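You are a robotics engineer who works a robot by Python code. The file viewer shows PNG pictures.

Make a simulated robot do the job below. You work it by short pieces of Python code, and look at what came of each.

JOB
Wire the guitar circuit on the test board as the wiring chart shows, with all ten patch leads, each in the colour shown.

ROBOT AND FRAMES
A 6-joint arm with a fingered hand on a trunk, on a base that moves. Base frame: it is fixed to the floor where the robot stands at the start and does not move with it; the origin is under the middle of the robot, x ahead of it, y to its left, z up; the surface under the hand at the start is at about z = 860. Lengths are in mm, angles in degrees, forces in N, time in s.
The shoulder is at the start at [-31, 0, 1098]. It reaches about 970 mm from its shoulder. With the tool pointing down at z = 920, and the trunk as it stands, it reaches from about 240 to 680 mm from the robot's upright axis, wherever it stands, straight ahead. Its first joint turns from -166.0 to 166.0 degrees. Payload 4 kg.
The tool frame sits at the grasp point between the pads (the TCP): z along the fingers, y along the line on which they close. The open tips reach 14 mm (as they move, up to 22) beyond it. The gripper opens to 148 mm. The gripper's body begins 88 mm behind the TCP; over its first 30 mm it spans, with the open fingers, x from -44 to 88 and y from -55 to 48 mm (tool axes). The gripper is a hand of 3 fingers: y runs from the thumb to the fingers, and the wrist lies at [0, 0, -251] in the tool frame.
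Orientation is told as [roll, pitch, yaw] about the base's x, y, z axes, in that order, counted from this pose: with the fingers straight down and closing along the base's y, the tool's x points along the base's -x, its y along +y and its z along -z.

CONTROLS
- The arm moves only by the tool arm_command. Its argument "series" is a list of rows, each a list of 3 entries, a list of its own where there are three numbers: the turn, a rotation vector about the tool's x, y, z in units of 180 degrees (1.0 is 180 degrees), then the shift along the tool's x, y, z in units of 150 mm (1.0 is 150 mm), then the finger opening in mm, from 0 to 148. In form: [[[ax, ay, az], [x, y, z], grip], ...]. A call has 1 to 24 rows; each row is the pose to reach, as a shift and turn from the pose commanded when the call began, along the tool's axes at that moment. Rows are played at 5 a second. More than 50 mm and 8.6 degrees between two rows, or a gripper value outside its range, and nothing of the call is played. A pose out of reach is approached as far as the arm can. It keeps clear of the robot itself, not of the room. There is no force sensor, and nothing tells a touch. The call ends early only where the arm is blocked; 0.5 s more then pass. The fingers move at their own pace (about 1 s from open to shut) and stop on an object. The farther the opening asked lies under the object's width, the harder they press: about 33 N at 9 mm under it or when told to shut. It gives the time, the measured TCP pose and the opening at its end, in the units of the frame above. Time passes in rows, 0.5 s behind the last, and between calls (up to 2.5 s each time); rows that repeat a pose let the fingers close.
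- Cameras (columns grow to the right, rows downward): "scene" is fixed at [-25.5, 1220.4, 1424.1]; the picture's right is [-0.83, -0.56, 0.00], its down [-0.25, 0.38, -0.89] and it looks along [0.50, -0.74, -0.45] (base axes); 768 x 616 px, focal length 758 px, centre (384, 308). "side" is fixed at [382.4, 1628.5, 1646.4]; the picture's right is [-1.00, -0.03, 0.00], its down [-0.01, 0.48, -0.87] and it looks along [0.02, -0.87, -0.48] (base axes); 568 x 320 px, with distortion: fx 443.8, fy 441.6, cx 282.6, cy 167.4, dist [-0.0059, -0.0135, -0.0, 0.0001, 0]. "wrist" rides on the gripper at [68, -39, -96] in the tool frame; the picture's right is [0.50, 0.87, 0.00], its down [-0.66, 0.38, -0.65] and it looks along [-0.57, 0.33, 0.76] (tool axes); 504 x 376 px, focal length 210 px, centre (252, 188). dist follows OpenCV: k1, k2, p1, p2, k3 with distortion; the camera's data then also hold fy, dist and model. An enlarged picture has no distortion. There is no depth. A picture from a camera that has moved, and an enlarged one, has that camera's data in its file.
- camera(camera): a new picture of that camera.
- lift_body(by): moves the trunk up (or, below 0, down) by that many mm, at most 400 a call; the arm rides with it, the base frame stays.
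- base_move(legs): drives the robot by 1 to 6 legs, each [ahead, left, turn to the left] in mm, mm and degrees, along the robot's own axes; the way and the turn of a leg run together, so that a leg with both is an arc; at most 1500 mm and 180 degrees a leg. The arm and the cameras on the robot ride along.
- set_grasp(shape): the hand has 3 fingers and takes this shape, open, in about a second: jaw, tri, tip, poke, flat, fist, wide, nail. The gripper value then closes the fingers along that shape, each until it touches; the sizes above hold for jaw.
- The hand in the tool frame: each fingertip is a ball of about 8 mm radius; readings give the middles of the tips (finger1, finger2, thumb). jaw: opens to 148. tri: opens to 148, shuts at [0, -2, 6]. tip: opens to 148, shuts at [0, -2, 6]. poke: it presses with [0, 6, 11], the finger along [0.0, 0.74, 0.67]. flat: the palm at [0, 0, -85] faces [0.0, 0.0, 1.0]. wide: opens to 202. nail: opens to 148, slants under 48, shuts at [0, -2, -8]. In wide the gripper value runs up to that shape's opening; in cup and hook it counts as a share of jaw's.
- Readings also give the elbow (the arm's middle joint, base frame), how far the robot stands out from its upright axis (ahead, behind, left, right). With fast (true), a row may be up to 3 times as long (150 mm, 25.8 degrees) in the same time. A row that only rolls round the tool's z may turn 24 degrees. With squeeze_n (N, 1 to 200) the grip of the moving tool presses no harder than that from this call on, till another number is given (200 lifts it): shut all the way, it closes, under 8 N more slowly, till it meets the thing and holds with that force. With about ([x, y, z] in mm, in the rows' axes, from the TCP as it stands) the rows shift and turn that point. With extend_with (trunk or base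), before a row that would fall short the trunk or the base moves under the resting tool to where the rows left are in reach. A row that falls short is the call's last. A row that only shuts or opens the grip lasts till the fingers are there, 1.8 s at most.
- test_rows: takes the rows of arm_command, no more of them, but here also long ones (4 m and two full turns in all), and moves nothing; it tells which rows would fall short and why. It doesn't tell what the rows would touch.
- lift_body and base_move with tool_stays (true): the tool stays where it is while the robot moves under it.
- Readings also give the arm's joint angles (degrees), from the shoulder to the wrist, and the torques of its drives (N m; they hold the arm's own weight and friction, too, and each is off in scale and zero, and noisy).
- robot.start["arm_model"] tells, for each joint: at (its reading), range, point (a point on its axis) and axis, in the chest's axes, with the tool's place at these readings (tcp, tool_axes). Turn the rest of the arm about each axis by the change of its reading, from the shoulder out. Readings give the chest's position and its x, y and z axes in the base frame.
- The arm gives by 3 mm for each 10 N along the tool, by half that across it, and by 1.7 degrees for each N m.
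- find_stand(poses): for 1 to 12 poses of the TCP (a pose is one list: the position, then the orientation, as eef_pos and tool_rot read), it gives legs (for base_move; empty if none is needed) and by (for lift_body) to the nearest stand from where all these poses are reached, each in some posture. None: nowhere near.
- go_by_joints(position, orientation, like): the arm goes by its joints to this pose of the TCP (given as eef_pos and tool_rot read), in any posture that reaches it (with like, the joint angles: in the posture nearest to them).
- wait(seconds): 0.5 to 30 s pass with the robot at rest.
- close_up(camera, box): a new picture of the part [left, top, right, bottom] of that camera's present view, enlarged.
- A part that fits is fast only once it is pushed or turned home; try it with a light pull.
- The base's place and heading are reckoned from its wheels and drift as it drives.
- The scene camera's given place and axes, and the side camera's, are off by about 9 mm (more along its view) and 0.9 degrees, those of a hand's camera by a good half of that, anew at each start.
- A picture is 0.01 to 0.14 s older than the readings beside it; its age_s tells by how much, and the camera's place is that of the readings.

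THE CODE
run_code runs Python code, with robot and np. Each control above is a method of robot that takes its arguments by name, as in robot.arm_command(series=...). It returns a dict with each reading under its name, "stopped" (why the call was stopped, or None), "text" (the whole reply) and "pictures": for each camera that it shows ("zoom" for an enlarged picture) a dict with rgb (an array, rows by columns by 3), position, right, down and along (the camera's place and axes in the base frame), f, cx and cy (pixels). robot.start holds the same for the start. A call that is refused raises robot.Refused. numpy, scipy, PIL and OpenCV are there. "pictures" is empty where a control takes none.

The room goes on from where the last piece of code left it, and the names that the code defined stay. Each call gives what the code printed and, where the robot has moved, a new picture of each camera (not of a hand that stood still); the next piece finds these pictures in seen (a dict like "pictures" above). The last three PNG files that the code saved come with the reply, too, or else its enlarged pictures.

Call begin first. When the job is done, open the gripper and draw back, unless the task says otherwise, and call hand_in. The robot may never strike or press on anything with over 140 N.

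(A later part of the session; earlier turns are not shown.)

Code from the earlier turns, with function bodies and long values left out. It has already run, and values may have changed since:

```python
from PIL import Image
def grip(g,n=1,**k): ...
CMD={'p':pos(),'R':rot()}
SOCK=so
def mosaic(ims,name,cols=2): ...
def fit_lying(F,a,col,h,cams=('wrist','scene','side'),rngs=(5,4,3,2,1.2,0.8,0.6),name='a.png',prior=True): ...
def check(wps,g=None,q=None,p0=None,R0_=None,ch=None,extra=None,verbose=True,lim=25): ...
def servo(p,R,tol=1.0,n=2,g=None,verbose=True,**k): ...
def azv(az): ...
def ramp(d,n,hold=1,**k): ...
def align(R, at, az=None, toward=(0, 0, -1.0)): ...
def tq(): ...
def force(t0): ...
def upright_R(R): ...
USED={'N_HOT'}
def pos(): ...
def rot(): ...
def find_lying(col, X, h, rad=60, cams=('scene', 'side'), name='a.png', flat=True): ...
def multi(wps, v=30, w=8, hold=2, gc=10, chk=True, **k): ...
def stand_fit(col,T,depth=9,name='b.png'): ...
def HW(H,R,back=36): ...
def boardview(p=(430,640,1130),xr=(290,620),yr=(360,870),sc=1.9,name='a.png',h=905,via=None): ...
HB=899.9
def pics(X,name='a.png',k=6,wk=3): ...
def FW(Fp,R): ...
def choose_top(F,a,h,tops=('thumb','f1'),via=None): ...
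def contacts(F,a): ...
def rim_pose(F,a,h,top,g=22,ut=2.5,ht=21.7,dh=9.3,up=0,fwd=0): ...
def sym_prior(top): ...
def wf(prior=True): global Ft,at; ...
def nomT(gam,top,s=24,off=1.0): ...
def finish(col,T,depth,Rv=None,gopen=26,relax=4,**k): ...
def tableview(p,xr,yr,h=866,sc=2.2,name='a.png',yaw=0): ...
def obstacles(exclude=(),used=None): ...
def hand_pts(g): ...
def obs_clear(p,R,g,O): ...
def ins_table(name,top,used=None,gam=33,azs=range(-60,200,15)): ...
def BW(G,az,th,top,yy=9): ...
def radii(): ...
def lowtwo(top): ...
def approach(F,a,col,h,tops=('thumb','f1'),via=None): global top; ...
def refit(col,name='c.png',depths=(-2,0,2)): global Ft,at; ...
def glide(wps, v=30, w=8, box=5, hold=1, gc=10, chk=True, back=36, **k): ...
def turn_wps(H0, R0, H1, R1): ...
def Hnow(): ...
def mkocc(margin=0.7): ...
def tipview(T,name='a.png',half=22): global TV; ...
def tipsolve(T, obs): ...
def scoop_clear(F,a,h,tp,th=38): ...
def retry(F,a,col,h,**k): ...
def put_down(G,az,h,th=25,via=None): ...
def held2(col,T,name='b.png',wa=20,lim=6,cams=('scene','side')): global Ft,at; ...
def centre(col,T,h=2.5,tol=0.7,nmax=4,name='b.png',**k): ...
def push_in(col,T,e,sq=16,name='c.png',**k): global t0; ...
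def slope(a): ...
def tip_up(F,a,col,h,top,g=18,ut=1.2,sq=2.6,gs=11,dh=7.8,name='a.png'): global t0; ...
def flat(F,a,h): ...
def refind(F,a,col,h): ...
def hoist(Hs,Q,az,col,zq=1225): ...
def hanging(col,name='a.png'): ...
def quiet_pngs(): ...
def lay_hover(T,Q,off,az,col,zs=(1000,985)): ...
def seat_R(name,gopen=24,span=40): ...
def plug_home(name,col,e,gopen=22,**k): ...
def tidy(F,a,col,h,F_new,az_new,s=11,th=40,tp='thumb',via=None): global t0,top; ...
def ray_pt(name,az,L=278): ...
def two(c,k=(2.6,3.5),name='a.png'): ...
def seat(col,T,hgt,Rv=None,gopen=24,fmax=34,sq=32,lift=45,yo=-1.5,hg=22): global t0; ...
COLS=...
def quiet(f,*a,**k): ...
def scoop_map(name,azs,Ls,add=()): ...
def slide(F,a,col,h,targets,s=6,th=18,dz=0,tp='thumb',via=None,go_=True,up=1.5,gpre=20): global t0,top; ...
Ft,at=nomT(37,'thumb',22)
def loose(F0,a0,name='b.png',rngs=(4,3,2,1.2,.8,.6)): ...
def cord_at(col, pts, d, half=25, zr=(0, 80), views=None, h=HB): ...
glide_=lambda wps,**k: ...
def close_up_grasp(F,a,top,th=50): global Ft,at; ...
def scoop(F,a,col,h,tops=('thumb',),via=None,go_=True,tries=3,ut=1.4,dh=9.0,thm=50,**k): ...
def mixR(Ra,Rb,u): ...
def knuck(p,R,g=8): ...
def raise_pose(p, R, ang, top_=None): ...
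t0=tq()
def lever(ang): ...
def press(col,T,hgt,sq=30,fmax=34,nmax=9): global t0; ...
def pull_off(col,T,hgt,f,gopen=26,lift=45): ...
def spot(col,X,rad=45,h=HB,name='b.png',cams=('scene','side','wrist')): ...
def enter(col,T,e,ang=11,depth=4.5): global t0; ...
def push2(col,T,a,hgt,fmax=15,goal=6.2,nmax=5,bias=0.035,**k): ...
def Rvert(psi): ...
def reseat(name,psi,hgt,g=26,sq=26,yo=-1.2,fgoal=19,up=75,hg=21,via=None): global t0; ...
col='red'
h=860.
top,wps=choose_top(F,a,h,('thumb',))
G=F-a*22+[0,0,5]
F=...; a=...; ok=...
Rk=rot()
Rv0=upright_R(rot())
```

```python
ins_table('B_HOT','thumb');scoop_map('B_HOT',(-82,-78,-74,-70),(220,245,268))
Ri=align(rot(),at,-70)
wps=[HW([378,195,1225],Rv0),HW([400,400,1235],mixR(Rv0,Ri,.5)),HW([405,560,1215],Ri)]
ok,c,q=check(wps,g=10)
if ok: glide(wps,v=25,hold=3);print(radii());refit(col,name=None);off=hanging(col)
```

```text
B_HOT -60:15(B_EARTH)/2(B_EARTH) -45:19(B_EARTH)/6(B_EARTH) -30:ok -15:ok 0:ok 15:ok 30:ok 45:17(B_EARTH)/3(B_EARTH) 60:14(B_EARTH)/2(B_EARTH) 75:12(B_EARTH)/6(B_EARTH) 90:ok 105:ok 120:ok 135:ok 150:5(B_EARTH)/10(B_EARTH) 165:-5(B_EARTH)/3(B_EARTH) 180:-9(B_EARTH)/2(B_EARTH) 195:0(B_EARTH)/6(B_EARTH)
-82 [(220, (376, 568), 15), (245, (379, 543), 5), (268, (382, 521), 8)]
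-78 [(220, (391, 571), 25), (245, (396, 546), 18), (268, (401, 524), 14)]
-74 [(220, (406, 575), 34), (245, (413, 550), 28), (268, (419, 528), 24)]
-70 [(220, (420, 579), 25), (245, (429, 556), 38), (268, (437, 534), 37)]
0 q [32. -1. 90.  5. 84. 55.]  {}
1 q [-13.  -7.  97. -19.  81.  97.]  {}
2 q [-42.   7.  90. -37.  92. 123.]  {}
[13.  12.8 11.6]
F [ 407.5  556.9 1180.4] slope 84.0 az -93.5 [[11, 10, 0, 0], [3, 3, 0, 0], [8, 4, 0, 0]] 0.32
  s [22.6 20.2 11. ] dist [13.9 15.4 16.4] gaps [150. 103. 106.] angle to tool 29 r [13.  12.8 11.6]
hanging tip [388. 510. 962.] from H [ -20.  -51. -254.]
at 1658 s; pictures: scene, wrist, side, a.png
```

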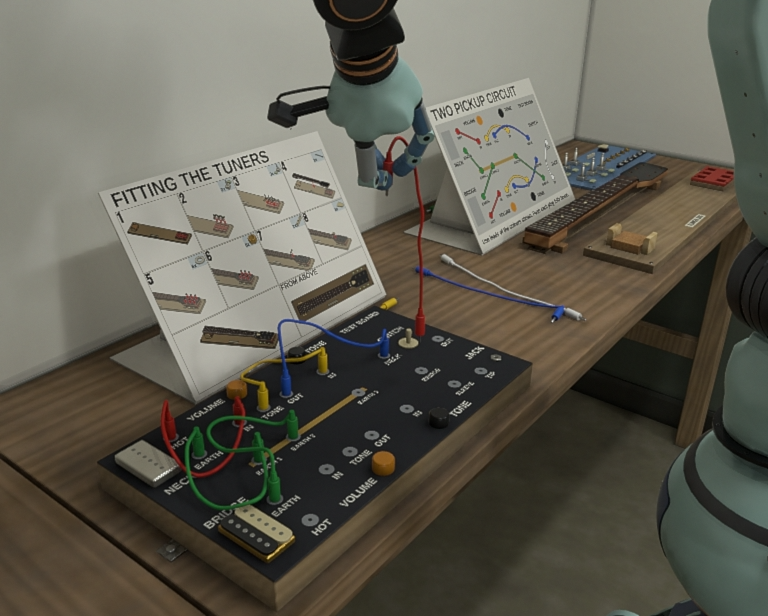

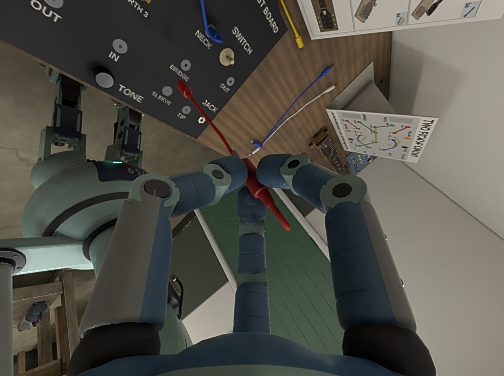

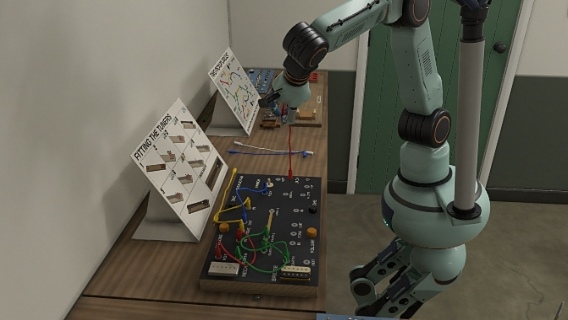

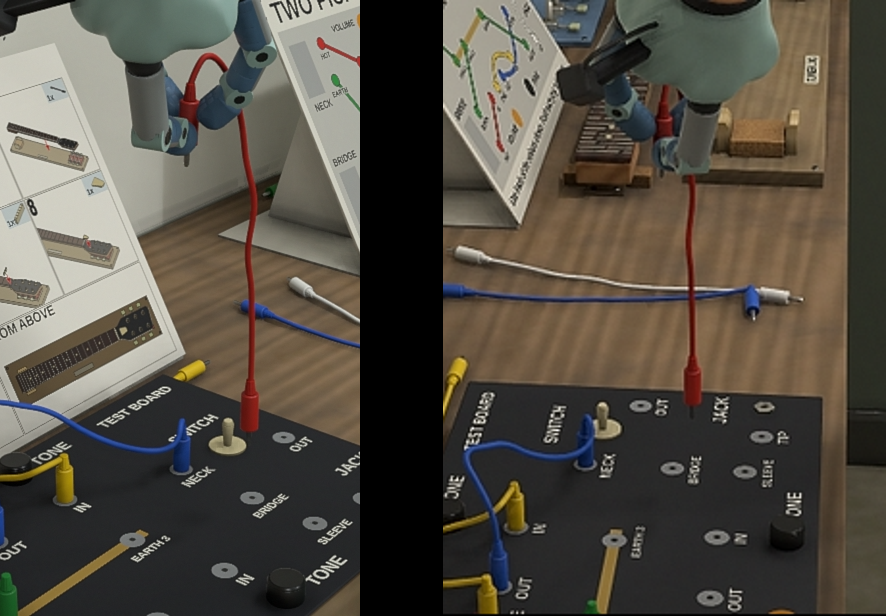

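```python
def lay2(T,Q,off,az0,az1,col,zs=(1005,988),run=True):
    Sx=np.r_[Q[:2]-off[:2],0];z0=Q[2]-off[2];E=np.r_[T[:2],0]
    def P_(u,z,v): return HW(Sx+(E-Sx)*u+[0,0,z],align(rot(),at,az0+(az1-az0)*v))
    wps=[P_(0,z0+25,0),P_(0,z0+3,0),P_(.1,z0-14,0),P_(.33,z0-48,0),P_(.62,z0-112,.25),P_(.88,zs[0],.7),P_(1,zs[1],1),FW(T+[0,0,13.7+12],align(rot(),at,az1))]
    ok,c,q=check(wps,g=10,verbose=not run)
    if not run: return
    glide(wps,v=25,box=3,hold=2)
    r_=centre(col,T);two((T+Q)/2+[0,0,25]);return r_
T=SOCK['B_HOT'];Q=np.array([422,522,HB]);off=np.array([-8,-50,-254.])
lay2(T,Q,off,-70,18,col,run=False)
```

```text
0 q [-39.  11.  88. -33.  86. 126.]  {}
1 q [-39.  11.  91. -33.  83. 128.]  {}
2 q [-41.  13.  91. -33.  82. 131.]  {}
3 q [-46.  18.  91. -32.  82. 138.]  {}
4 q [-54.  21.  99. -39.  68. 133.]  {}
5 q [-59.  18. 112. -52.  46. 115.]  {}
6 q [-57.  16. 119. -60.  29.  99.]  {}
7 q [-56.  19. 120. -67.  27. 107.]  {'pickups': 23, 'board': 24}
at 1658 s; pictures: none, as the robot has not moved
```

```python
F,a,e,ok=lay2(T,Q,off,-70,18,col);print(ok,e,radii());tipview(T,'c.png')
```

```text
tip-hole [ 2.7 -1.9 12.9] a [-0.01  0.   -1.  ] [16  5] 0.13 sd [0.4  0.44 0.41] shift [ 0.  -1.  -0.1] POOR
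False [ 2.87 -1.   13.  ] [11.9 12.  11. ]
at 1663 s; pictures: scene, wrist, side, b.png, a.png, c.png
```

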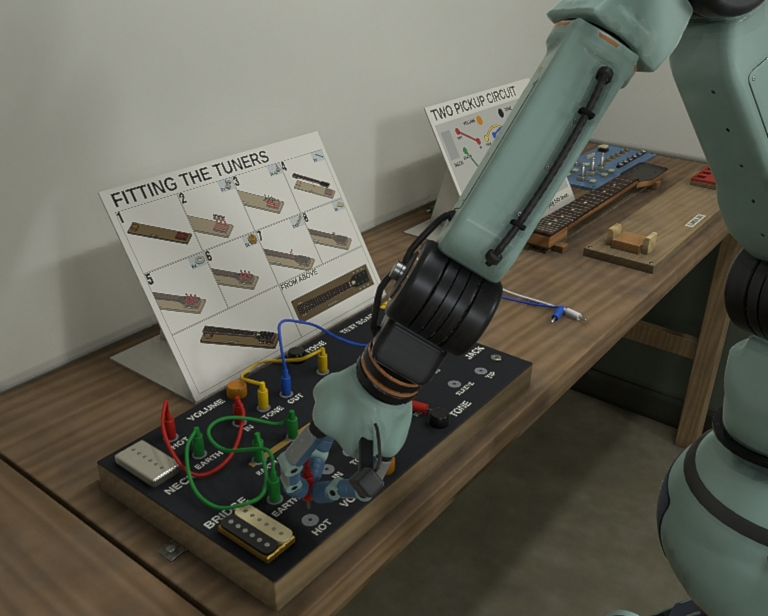

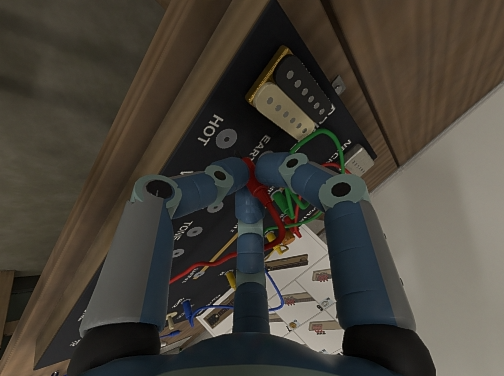

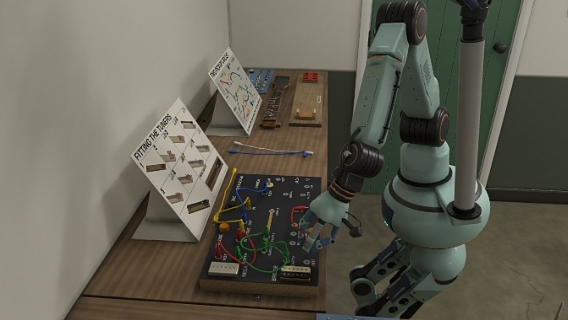

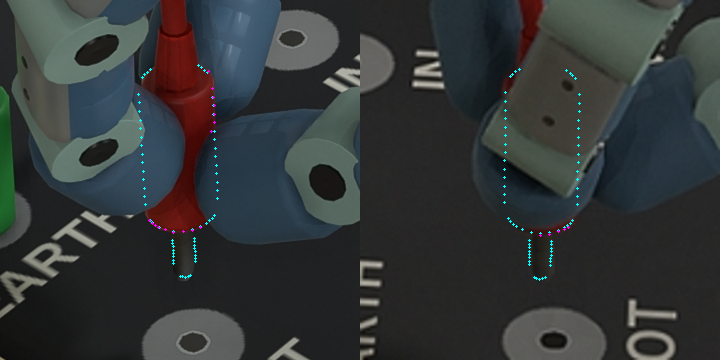

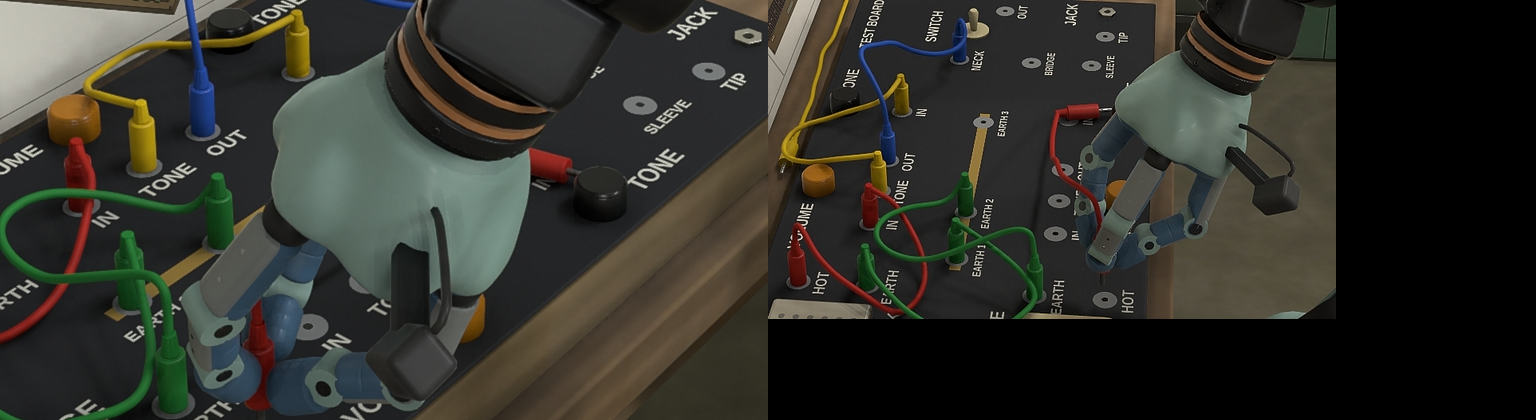

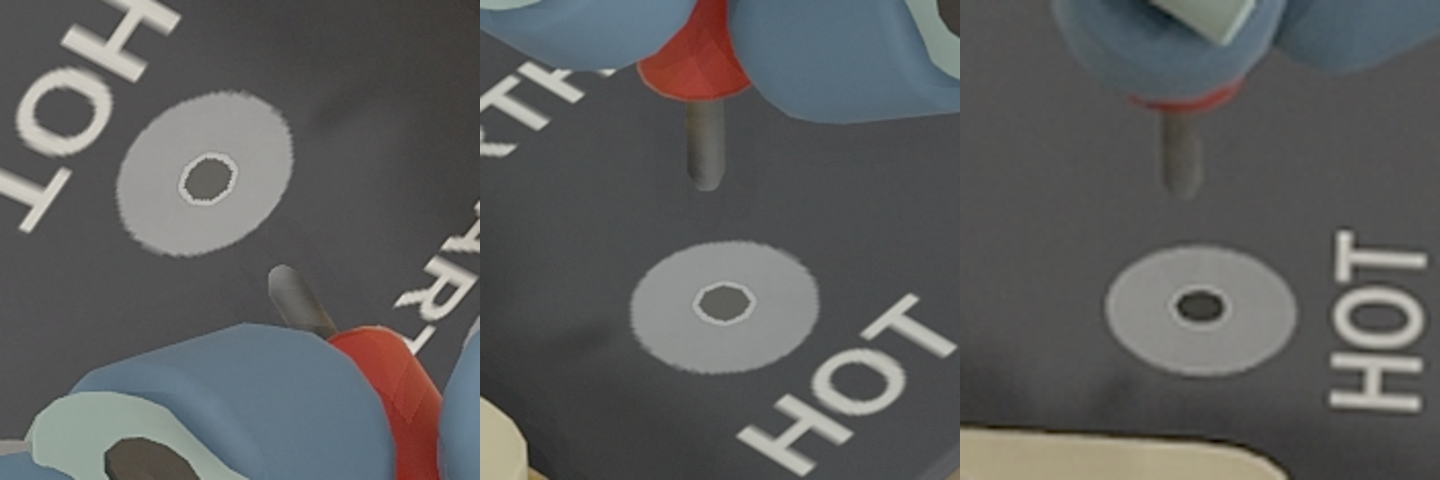

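```python
e=tipsolve(T,[(76,102),(-18,-128),(-17,-124)])
ramp(-e+[0,0,2.8],2,hold=2);tipview(T,'a.png');F,a,e2,ok=held2(col,T,cams=('scene','side','wrist'))
```

```text
tip-hole [ 1.95 -0.45 12.26] [-1.5 -2.6 -0.5 -2.5 -0.5 -0.2]
tip-hole [-0.8 -0.3  3.8] a [-0. -0. -1.] [19  1 18] 0.11 sd [0.22 0.19 0.17] shift [-1.6  0.6  0.6]
at 1664 s; pictures: scene, wrist, side, a.png, b.png
```

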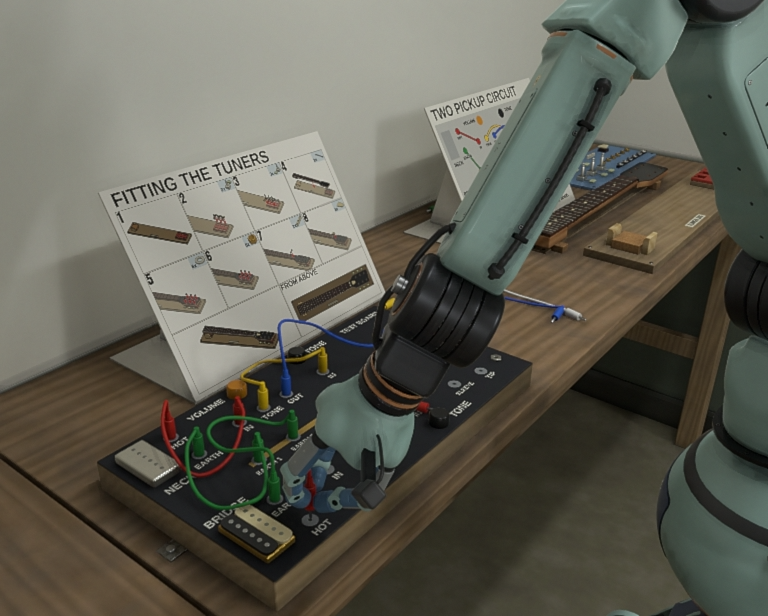

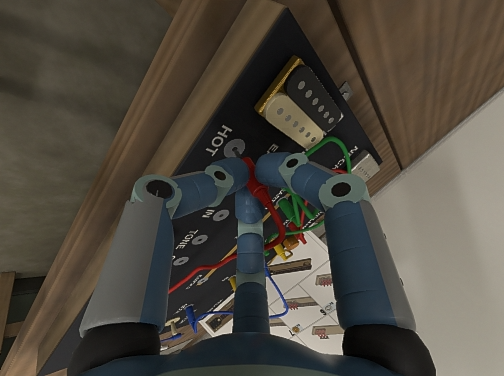

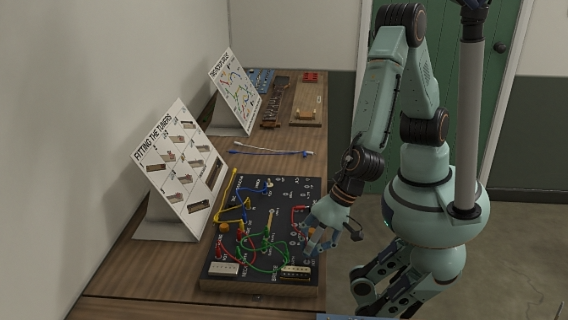

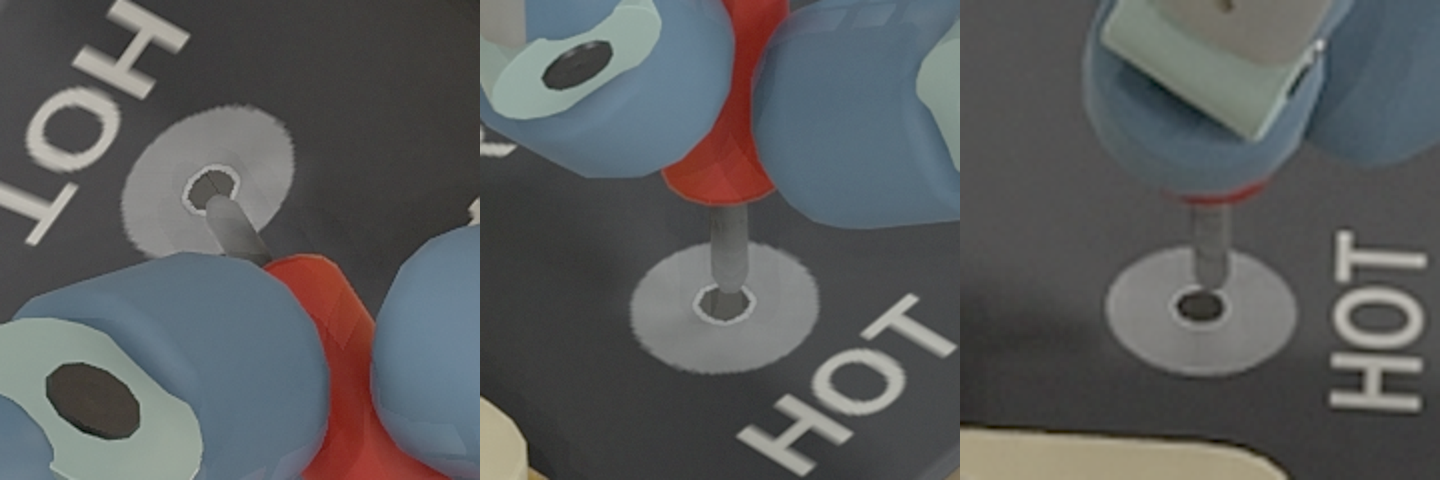

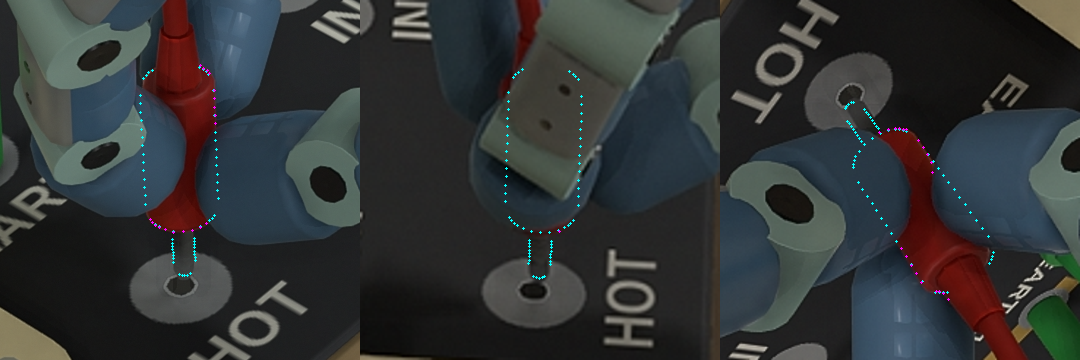

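```python
e=tipsolve(T,[(10,22),(6,-30),(11,-35)])
ramp([-e[0],-e[1],0],1,hold=1,squeeze_n=12)
def insert(name,col,e,ang=None):
    T_=SOCK[name];gam=np.degrees(np.arccos(at[2]));ang=float(np.clip(gam-20,0,14)) if ang is None else ang
    F,a,e,ok=enter(col,T_,e,ang=ang if ang>3 else 0)
    if not ok: print('not in the mouth');return None
    a,hgt,f=push2(col,T_,a,min(12,13.7+e[2]))
    if np.linalg.norm(a[:2])<0.13 and hgt<8.5: a,hgt,f=push2(col,T_,a,hgt,fmax=14,goal=3.5,nmax=1,bias=0,squeeze_n=15)
    return a,hgt,f
r_=insert('B_HOT',col,e);print(r_)
```

```text
tip-hole [-0.93  0.02  2.05] [0.7 1.4 0.4 0.4 0.4 1.1]
tip-hole [-2.6  3.3  0.4] a [-0.03  0.06 -1.  ] [18  0 15] 0.29 [12.6 12.   9.8]
[2.1 1.8 0.7]
  s [17.5 17.1  7.9] dist [12.6 17.7 12.5] gaps [137.  91. 132.] angle to tool 30 r [12.6 12.   9.8]
not in the mouth
None
at 1665 s; pictures: scene, wrist, side, a.png
```

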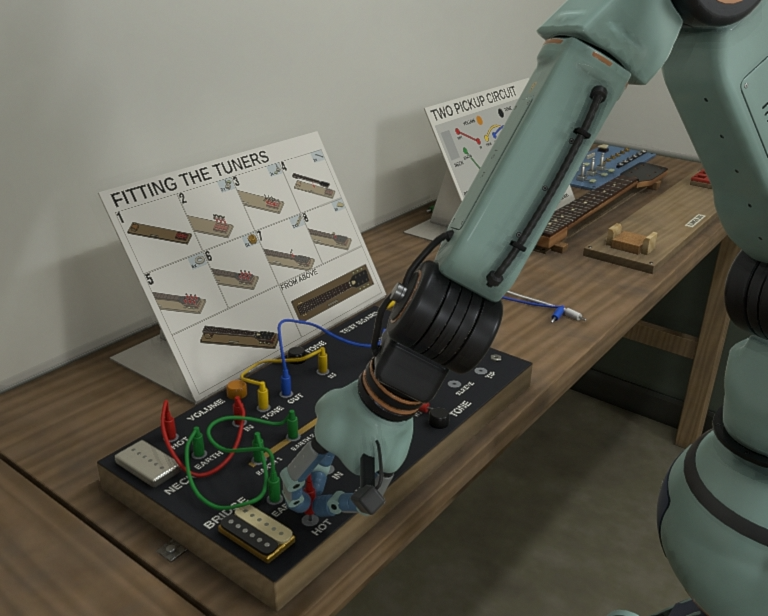

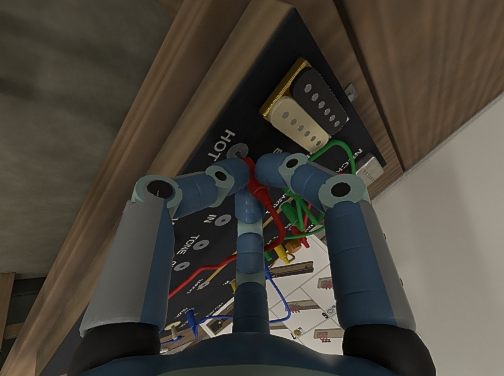

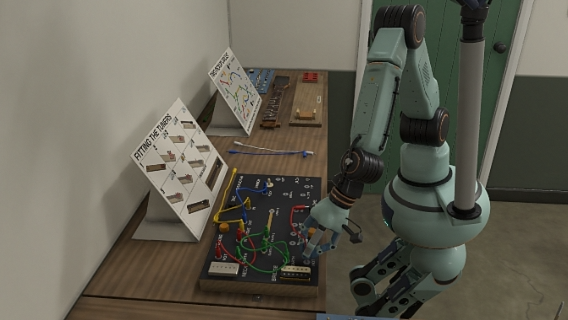

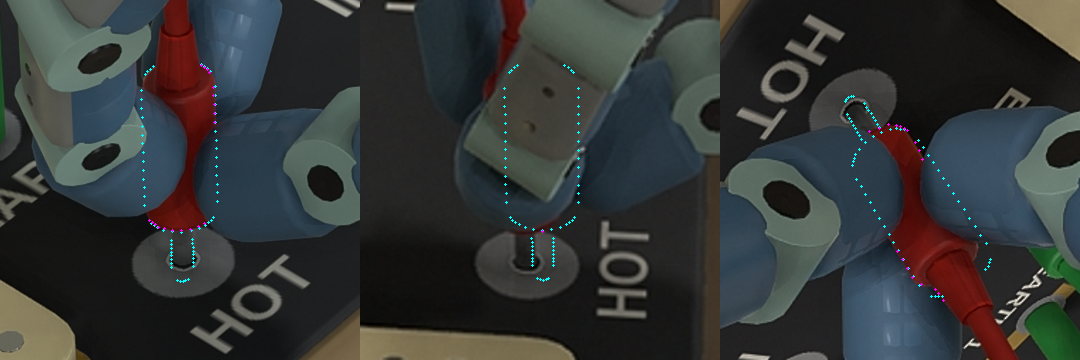

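```python
Fs,a,info=stand_fit(col,T,3.5,name='a.png')
lever(9);Fs,a,info=stand_fit(col,T,3.5,name='b.png');print(force(t0).round(1),radii())
a,hgt,f=push2(col,T,a,Fs[2]-T[2],goal=5.5)
```

```text
standing: front height 11.95 a [-0.01  0.01 -1.  ] [[5, 13, 0, 0], [0, 0, 0, 0]] 0.05
  standing: front height 11.82 a [-0.01  0.03 -1.  ] [[4, 15, 0, 0], [0, 1, 0, 0]] 0.07
[1.8 0.8 0. ] [12.6 11.7  9.8]
  standing: front height 11.10 a [ 0.    0.03 -1.  ] [[4, 15, 0, 0], [0, 0, 0, 0]] 0.08
   force [3.1 0.6 4.5] [12.6 11.7  9.6]
  standing: front height 8.11 a [ 0.01  0.02 -1.  ] [[3, 15, 0, 0], [0, 0, 0, 0]] 0.06
   force [2.  0.4 7.6] [12.6 11.7  9.6]
  standing: front height 6.53 a [ 0.04  0.01 -1.  ] [[5, 12, 0, 0], [0, 0, 0, 0]] 0.15
   force [ 2.5  0.4 13.8] [12.6 12.3  9.6]
  standing: front height 4.78 a [ 0.04  0.   -1.  ] [[5, 10, 0, 0], [0, 0, 0, 0]] 0.12
   force [ 2.2 -0.3 17.3] [12.6 12.3  7.5]
at 1669 s; pictures: scene, wrist, side, a.png, b.png, c.png
```

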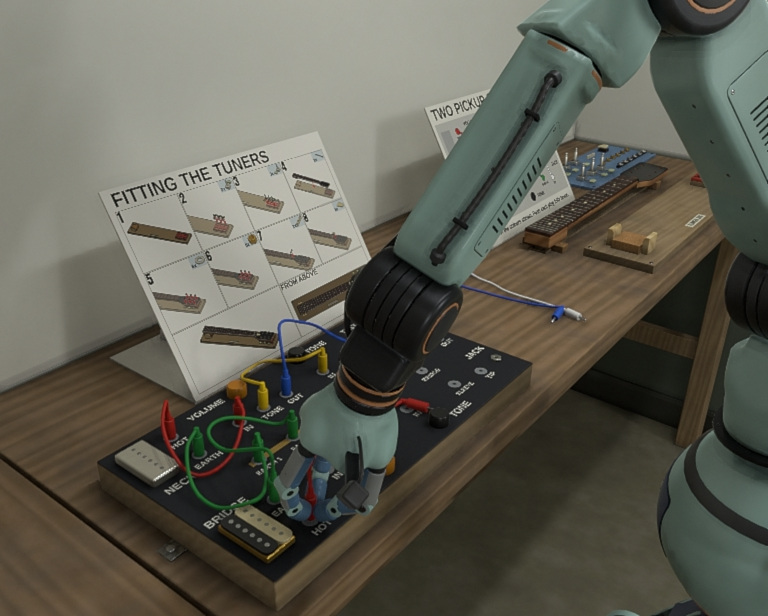

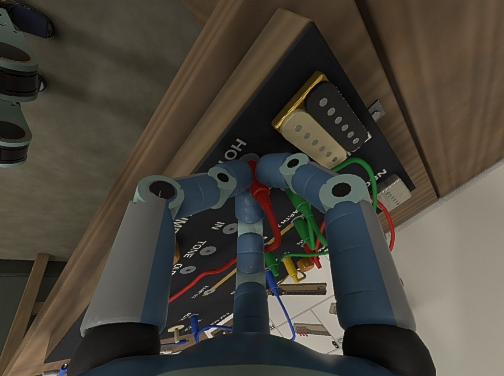

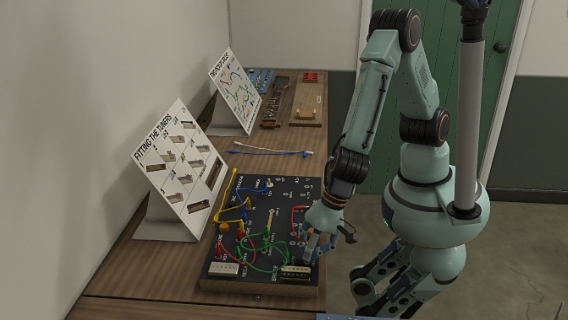

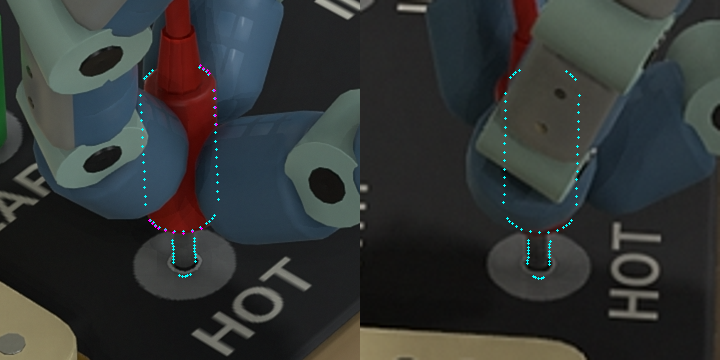

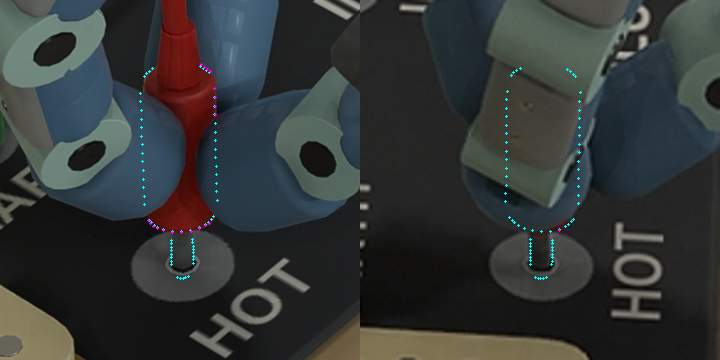

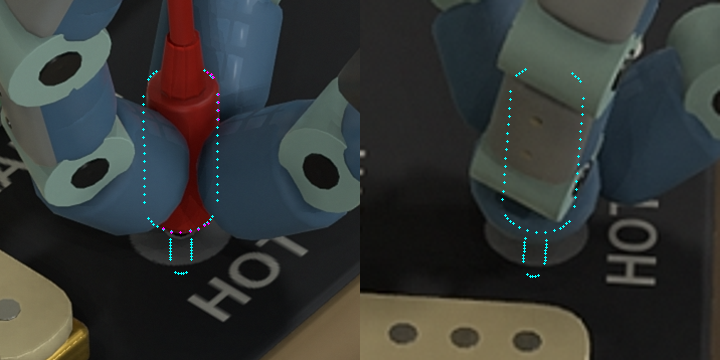

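```python
def finish2(name,psi,hgt,f,g=24,sq=26,yo=-1.2,fgoal=19,up=60,hg=21.5):
    global t0
    T_=SOCK[name];c_=COLS[name];R=Rvert(psi);pv=T_+[0,0,hgt+hg+6]+R[:,1]*yo
    c=obs_clear(pv-[0,0,hgt],R,g,obstacles([name]));print(name,{k:round(v) for k,v in c.items() if v<15});assert min(c.values())>3
    ramp([0,0,f[2]*.25],1,hold=0);grip(g-2,2)
    multi([(pv+(CMD['p']-pos())*[1,1,0],R)],w=7,v=12,gc=g,g=g,verbose=False);servo(pv,R,tol=0.9,verbose=False)
    t0=tq();grip(0,2,squeeze_n=sq);print(' grip',force(t0).round(1),radii());i1=pics(T_+[0,0,25],None,k=5,wk=2.2);t0=tq();z0=pos()[2]-hgt
    for i in range(7):
        ramp([0,0,-(5+max(0,hgt-3)*.7 if i==0 else 2.0)],2 if i==0 else 1,hold=1);f=force(t0);Fs,as_,info=stand_fit(c_,T_,13.7-max(0,hgt-1),name=None);hgt=max(0,Fs[2]-T_[2]);slip=z0-(pos()[2]-hgt);print('   force',f.round(1),'slip %.1f'%slip,radii())
        if (f[2]>fgoal and hgt<0.45) or f[2]>30 or slip>5.5 or np.linalg.norm(f[:2])>8 or radii().min()<5: break
    ramp([0,0,f[2]*0.3],2,hold=1)
    for i in range(4 if hgt<0.7 else 0):
        f=force(t0);print('   pull',f[2].round(1),end='')
        if f[2]<-2.0: break
        ramp([0,0,np.clip((f[2]+2.5)*0.28,0.8,2.3)],1,hold=1)
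    print();ramp([0,0,-1.2],1,hold=0);grip(g+2,2);ramp([0,0,up],6,hold=0)
    mosaic(i1,'b.png',3);r=stand_fit(c_,T_,13.7,name='a.png');USED.add(name);Image.new('RGB',(8,8)).save('c.png');return r
Fs,as_,info=finish2('B_HOT',8,hgt,f)
```

```text
B_HOT {}
0 q [-48.  28.  97.  -9.  48.  47.]  {'pickups': 0, 'board': 8}
Traceback (most recent call last):
  File "code265", line 18, in <module>
    Fs,as_,info=finish2('B_HOT',8,hgt,f)
                ~~~~~~~^^^^^^^^^^^^^^^^^
  File "code265", line 6, in finish2
    multi([(pv+(CMD['p']-pos())*[1,1,0],R)],w=7,v=12,gc=g,g=g,verbose=False);servo(pv,R,tol=0.9,verbose=False)
    ~~~~~^^^^^^^^^^^^^^^^^^^^^^^^^^^^^^^^^^^^^^^^^^^^^^^^^^^^^^^^^^^^^^^^^^^
  File "code81", line 19, in multi
    if not ok or min(vv for kk,vv in c.items() if kk not in('table','board'))<2 or min(c['table'],c['board'])<-8: check(wps,g=gc);raise RuntimeError('check failed')
                                                                                                                                  ^^^^^^^^^^^^^^^^^^^^^^^^^^^^^^^^^^
RuntimeError: check failed
at 1671 s; pictures: scene, wrist, side
```

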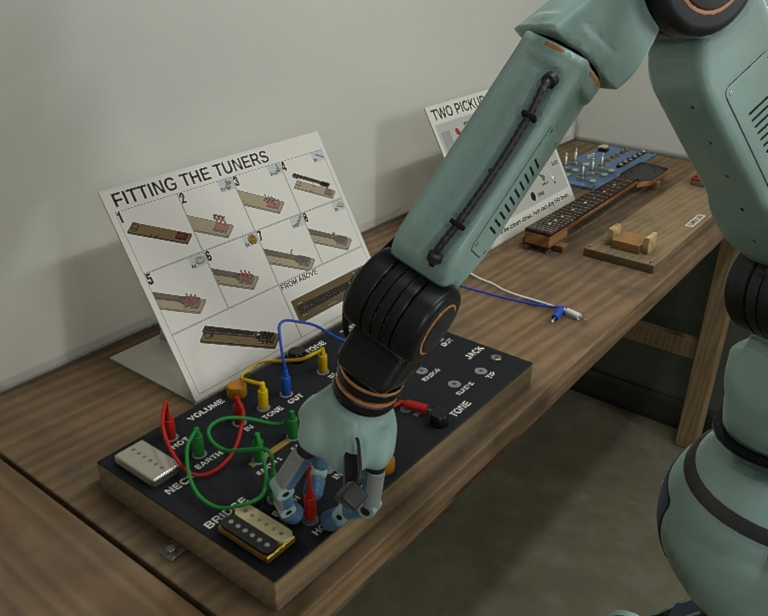

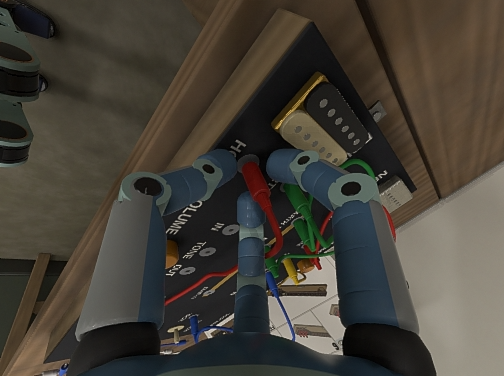

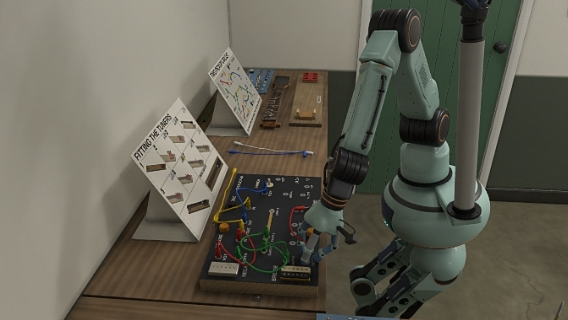

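```python
def finish2(name,psi,hgt,f=None,g=24,sq=26,yo=-1.2,fgoal=19,up=60,hg=21.5):
    global t0
    T_=SOCK[name];c_=COLS[name];R=Rvert(psi);pv=T_+[0,0,hgt+hg+6]+R[:,1]*yo
    c=obs_clear(pv-[0,0,hgt],R,g,obstacles([name]));print(name,{k:round(v) for k,v in c.items() if v<15});assert min(c.values())>3
    if f is not None: ramp([0,0,f[2]*.25],1,hold=0);grip(g-2,2)
    ramp([0,0,6],1,hold=0)
    multi([(pv+(CMD['p']-pos())*[1,1,0],R)],w=7,v=12,gc=g,g=g,verbose=False);servo(pv,R,tol=0.9,verbose=False)
    t0=tq();grip(0,2,squeeze_n=sq);print(' grip',force(t0).round(1),radii());i1=pics(T_+[0,0,25],None,k=5,wk=2.2);t0=tq();z0=pos()[2]-hgt
    for i in range(7):
        ramp([0,0,-(5+max(0,hgt-3)*.7 if i==0 else 2.0)],2 if i==0 else 1,hold=1);f=force(t0);Fs,as_,info=stand_fit(c_,T_,13.7-max(0,hgt-1),name=None);hgt=max(0,Fs[2]-T_[2]);slip=z0-(pos()[2]-hgt);print('   force',f.round(1),'slip %.1f'%slip,radii())
        if (f[2]>fgoal and hgt<0.45) or f[2]>30 or slip>5.5 or np.linalg.norm(f[:2])>8 or radii().min()<5: break
    ramp([0,0,f[2]*0.3],2,hold=1)
    for i in range(4 if hgt<0.7 else 0):
        f=force(t0);print('   pull',f[2].round(1),end='')
        if f[2]<-2.0: break
        ramp([0,0,np.clip((f[2]+2.5)*0.28,0.8,2.3)],1,hold=1)
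    print();ramp([0,0,-1.2],1,hold=0);grip(g+2,2);ramp([0,0,up],6,hold=0)
    mosaic(i1,'b.png',3);r=stand_fit(c_,T_,13.7,name='a.png');USED.add(name);Image.new('RGB',(8,8)).save('c.png');return r
Fs,as_,info=finish2('B_HOT',-3,4.8,g=22)
```

```text
B_HOT {}
 grip [-0.7  1.4  0.3] [11.9 11.5  8.3]
  standing: front height 4.06 a [-0.01  0.01 -1.  ] [[2, 17, 0, 0], [4, 8, 0, 0]] 0.22
   force [-0.7 -1.6 14.3] slip 0.9 [12.3 11.5  6.9]
  standing: front height 2.00 a [-0.04 -0.   -1.  ] [[2, 16, 0, 0], [3, 10, 0, 0]] 0.09
   force [-1.5 -1.1 16.3] slip 1.2 [12.3 10.9  6.9]
  standing: front height 0.29 a [-0.03  0.01 -1.  ] [[4, 16, 0, 0], [4, 8, 0, 0]] 0.1
   force [-1.  -0.2 17.5] slip 0.5 [12.3 10.9  6.9]
  standing: front height 0.24 a [-0.04  0.01 -1.  ] [[4, 16, 0, 0], [4, 8, 0, 0]] 0.1
   force [-1.3 -0.2 21.3] slip 0.7 [12.3 10.9  7.2]
   pull 8.1   pull 1.4   pull -2.9
  standing: front height 0.16 a [-0.01  0.01 -1.  ] [[28, 21, 0, 0], [28, 21, 0, 0]] 0.1
at 1683 s; pictures: scene, wrist, side, b.png, a.png, c.png
```

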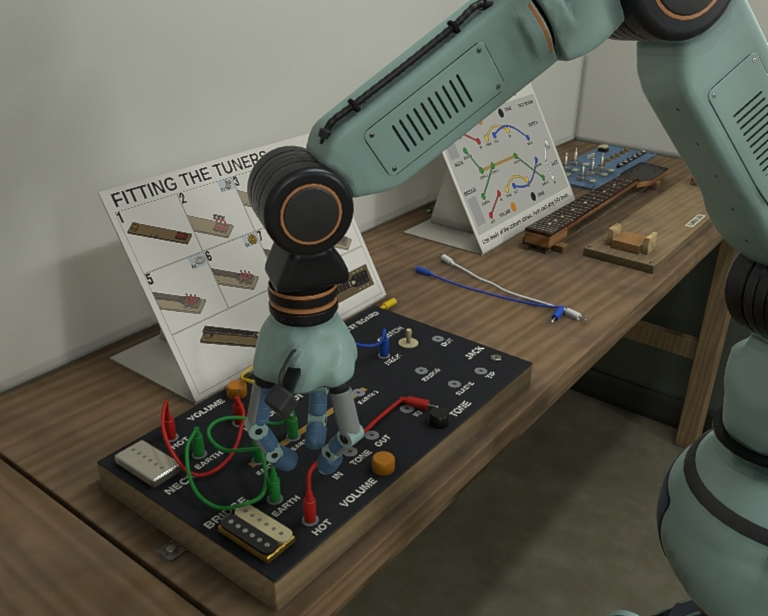

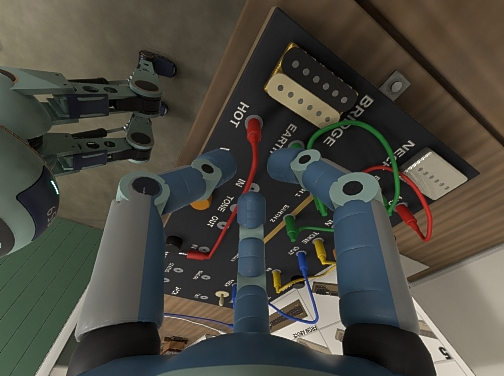

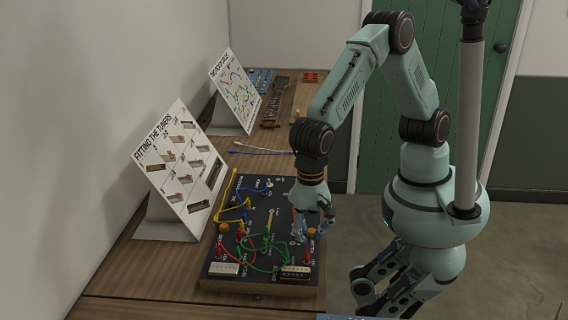

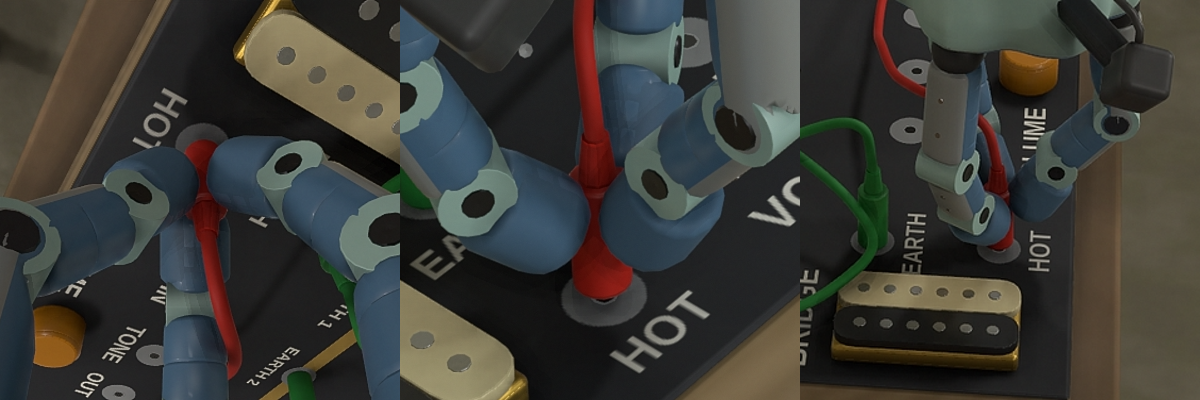

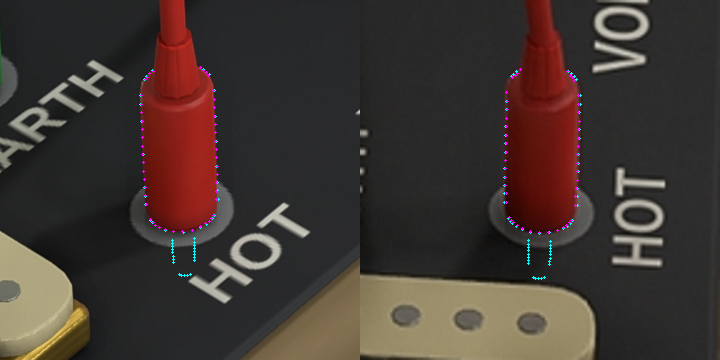

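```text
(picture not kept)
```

```python
ramp([0,0,60],2,hold=0,g=40);h=HB
im=boardview((410,620,1100),(290,540),(440,850),2.4,'a.png')
F,a=find_lying(col,[360,553],h+6,rad=40,cams=('wrist','scene','side'),name='b.png');F,a=flat(F,a,h);print(scoop_clear(F,a,h,'thumb',44))
```

```text
fit F [348.37 551.46 906.29] a [-0.97 -0.23 -0.  ] [[28, 16, 0, 0], [28, 16, 0, 0], [28, 14, 0, 0]] 0.22
az -167
clear {'kBT': 4}
4
at 1687 s; pictures: scene, wrist, side, a.png, b.png
```

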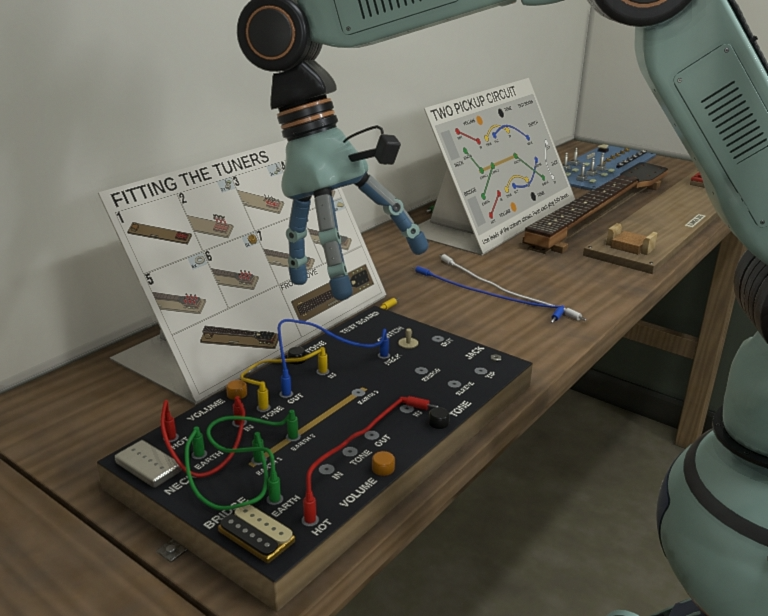

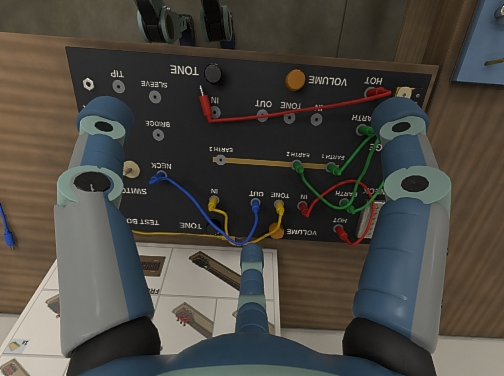

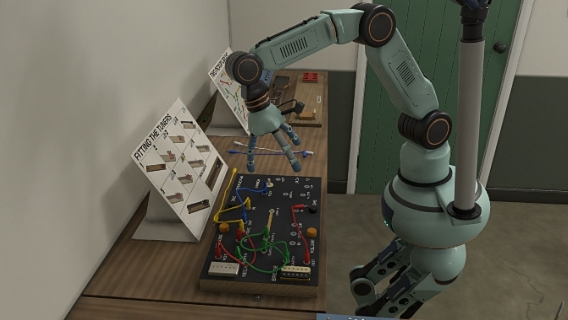

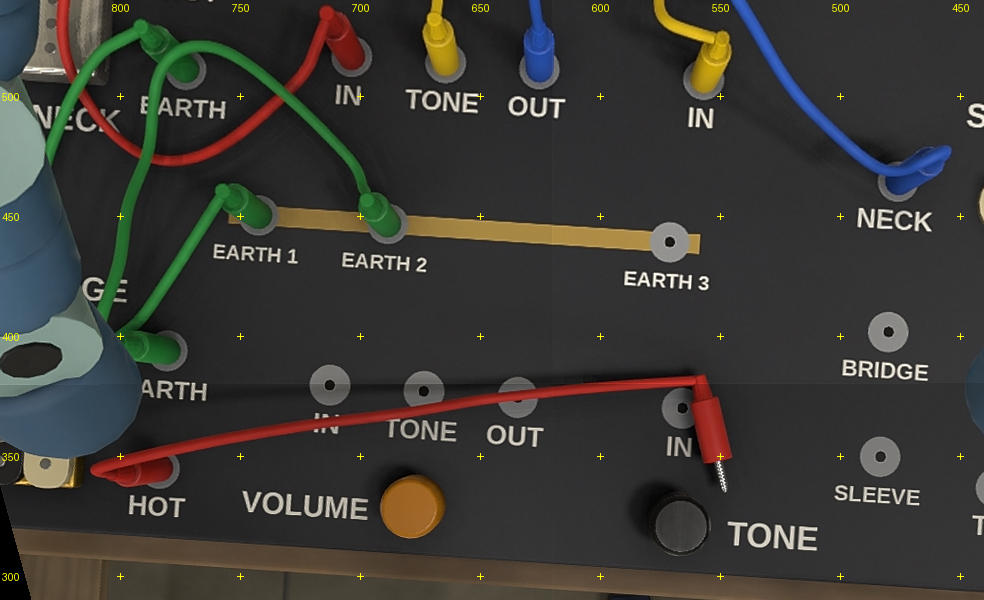

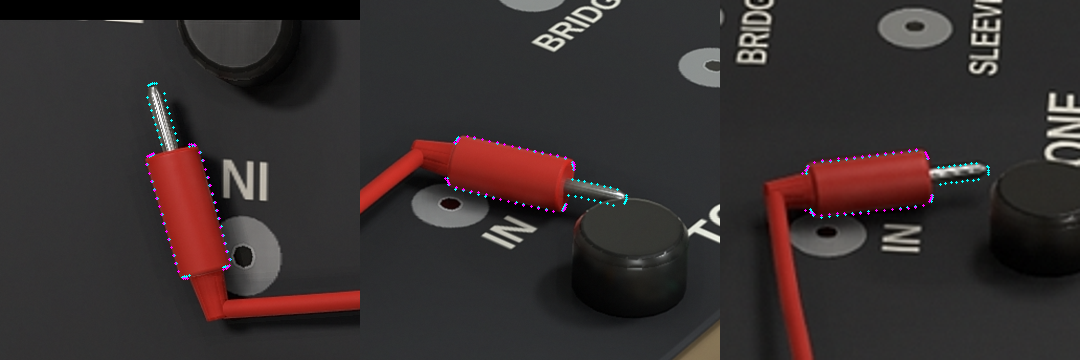

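```python
O=obstacles();az=-167
for th in (20,30,40):
    print(th,[(s,dz,round(min(obs_clear(*BW(np.r_[(F-a*s)[:2],h+10],az+dz,th,'thumb',yy=10.5),20,O).values()))) for s in (12,15) for dz in (0,8)])
for Fx,z in (([385,550],-150),([395,545],-130),([400,540],-110)): print(Fx,z,scoop_clear(np.r_[Fx,h+6],azv(z),h,'thumb',44),np.linalg.norm(np.array(Fx)-azv(z)[:2]*36-SOCK['B_HOT'][:2]))
print(np.linalg.norm((F-a*36)[:2]-SOCK['B_HOT'][:2]))
```

```text
20 [(12, 0, -1), (12, 8, 3), (15, 0, 0), (15, 8, 4)]
30 [(12, 0, 2), (12, 8, 5), (15, 0, 3), (15, 8, 6)]
40 [(12, 0, 6), (12, 8, 8), (15, 0, 7), (15, 8, 9)]
clear {}
[385, 550] -150 29 229.29548655281934
clear {}
[395, 545] -130 28 225.5761588347153
clear {}
[400, 540] -110 42 222.56354103561915
229.6018316139821
at 1687 s; pictures: none, as the robot has not moved
```

```python
F,a,ok=slide(F,a,col,h,[([380,548],-150),([398,538],-115)],s=13,th=36,dz=5)
print(ok,scoop_clear(F,a,h,'thumb',44));two(F+[0,40,10],k=(4,5),name='b.png')
```

```text
fit F [348.37 551.46 905.9 ] a [-0.97 -0.23  0.  ] [[0, 0, 0, 0]] 0.0
[[-13.1, -19.4, 14.8], [-15.8, 16.6, 15.8], [11.2, 0.9, 33.6]]
down [2.2 1.2 5.4] [[-12.8, -16.7, 9.0], [-14.7, 19.2, 9.6], [11.6, 3.3, 25.5]]
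[12.9 12.5 10.6]
[12.9 12.5 10.6] [-0.6  0.7 -0.5]
fit F [400.62 537.79 905.9 ] a [-0.48 -0.87  0.  ] [[28, 11, 0, 0]] 0.05
clear {}
True 31
at 1704 s; pictures: scene, wrist, side, a.png, b.png
```

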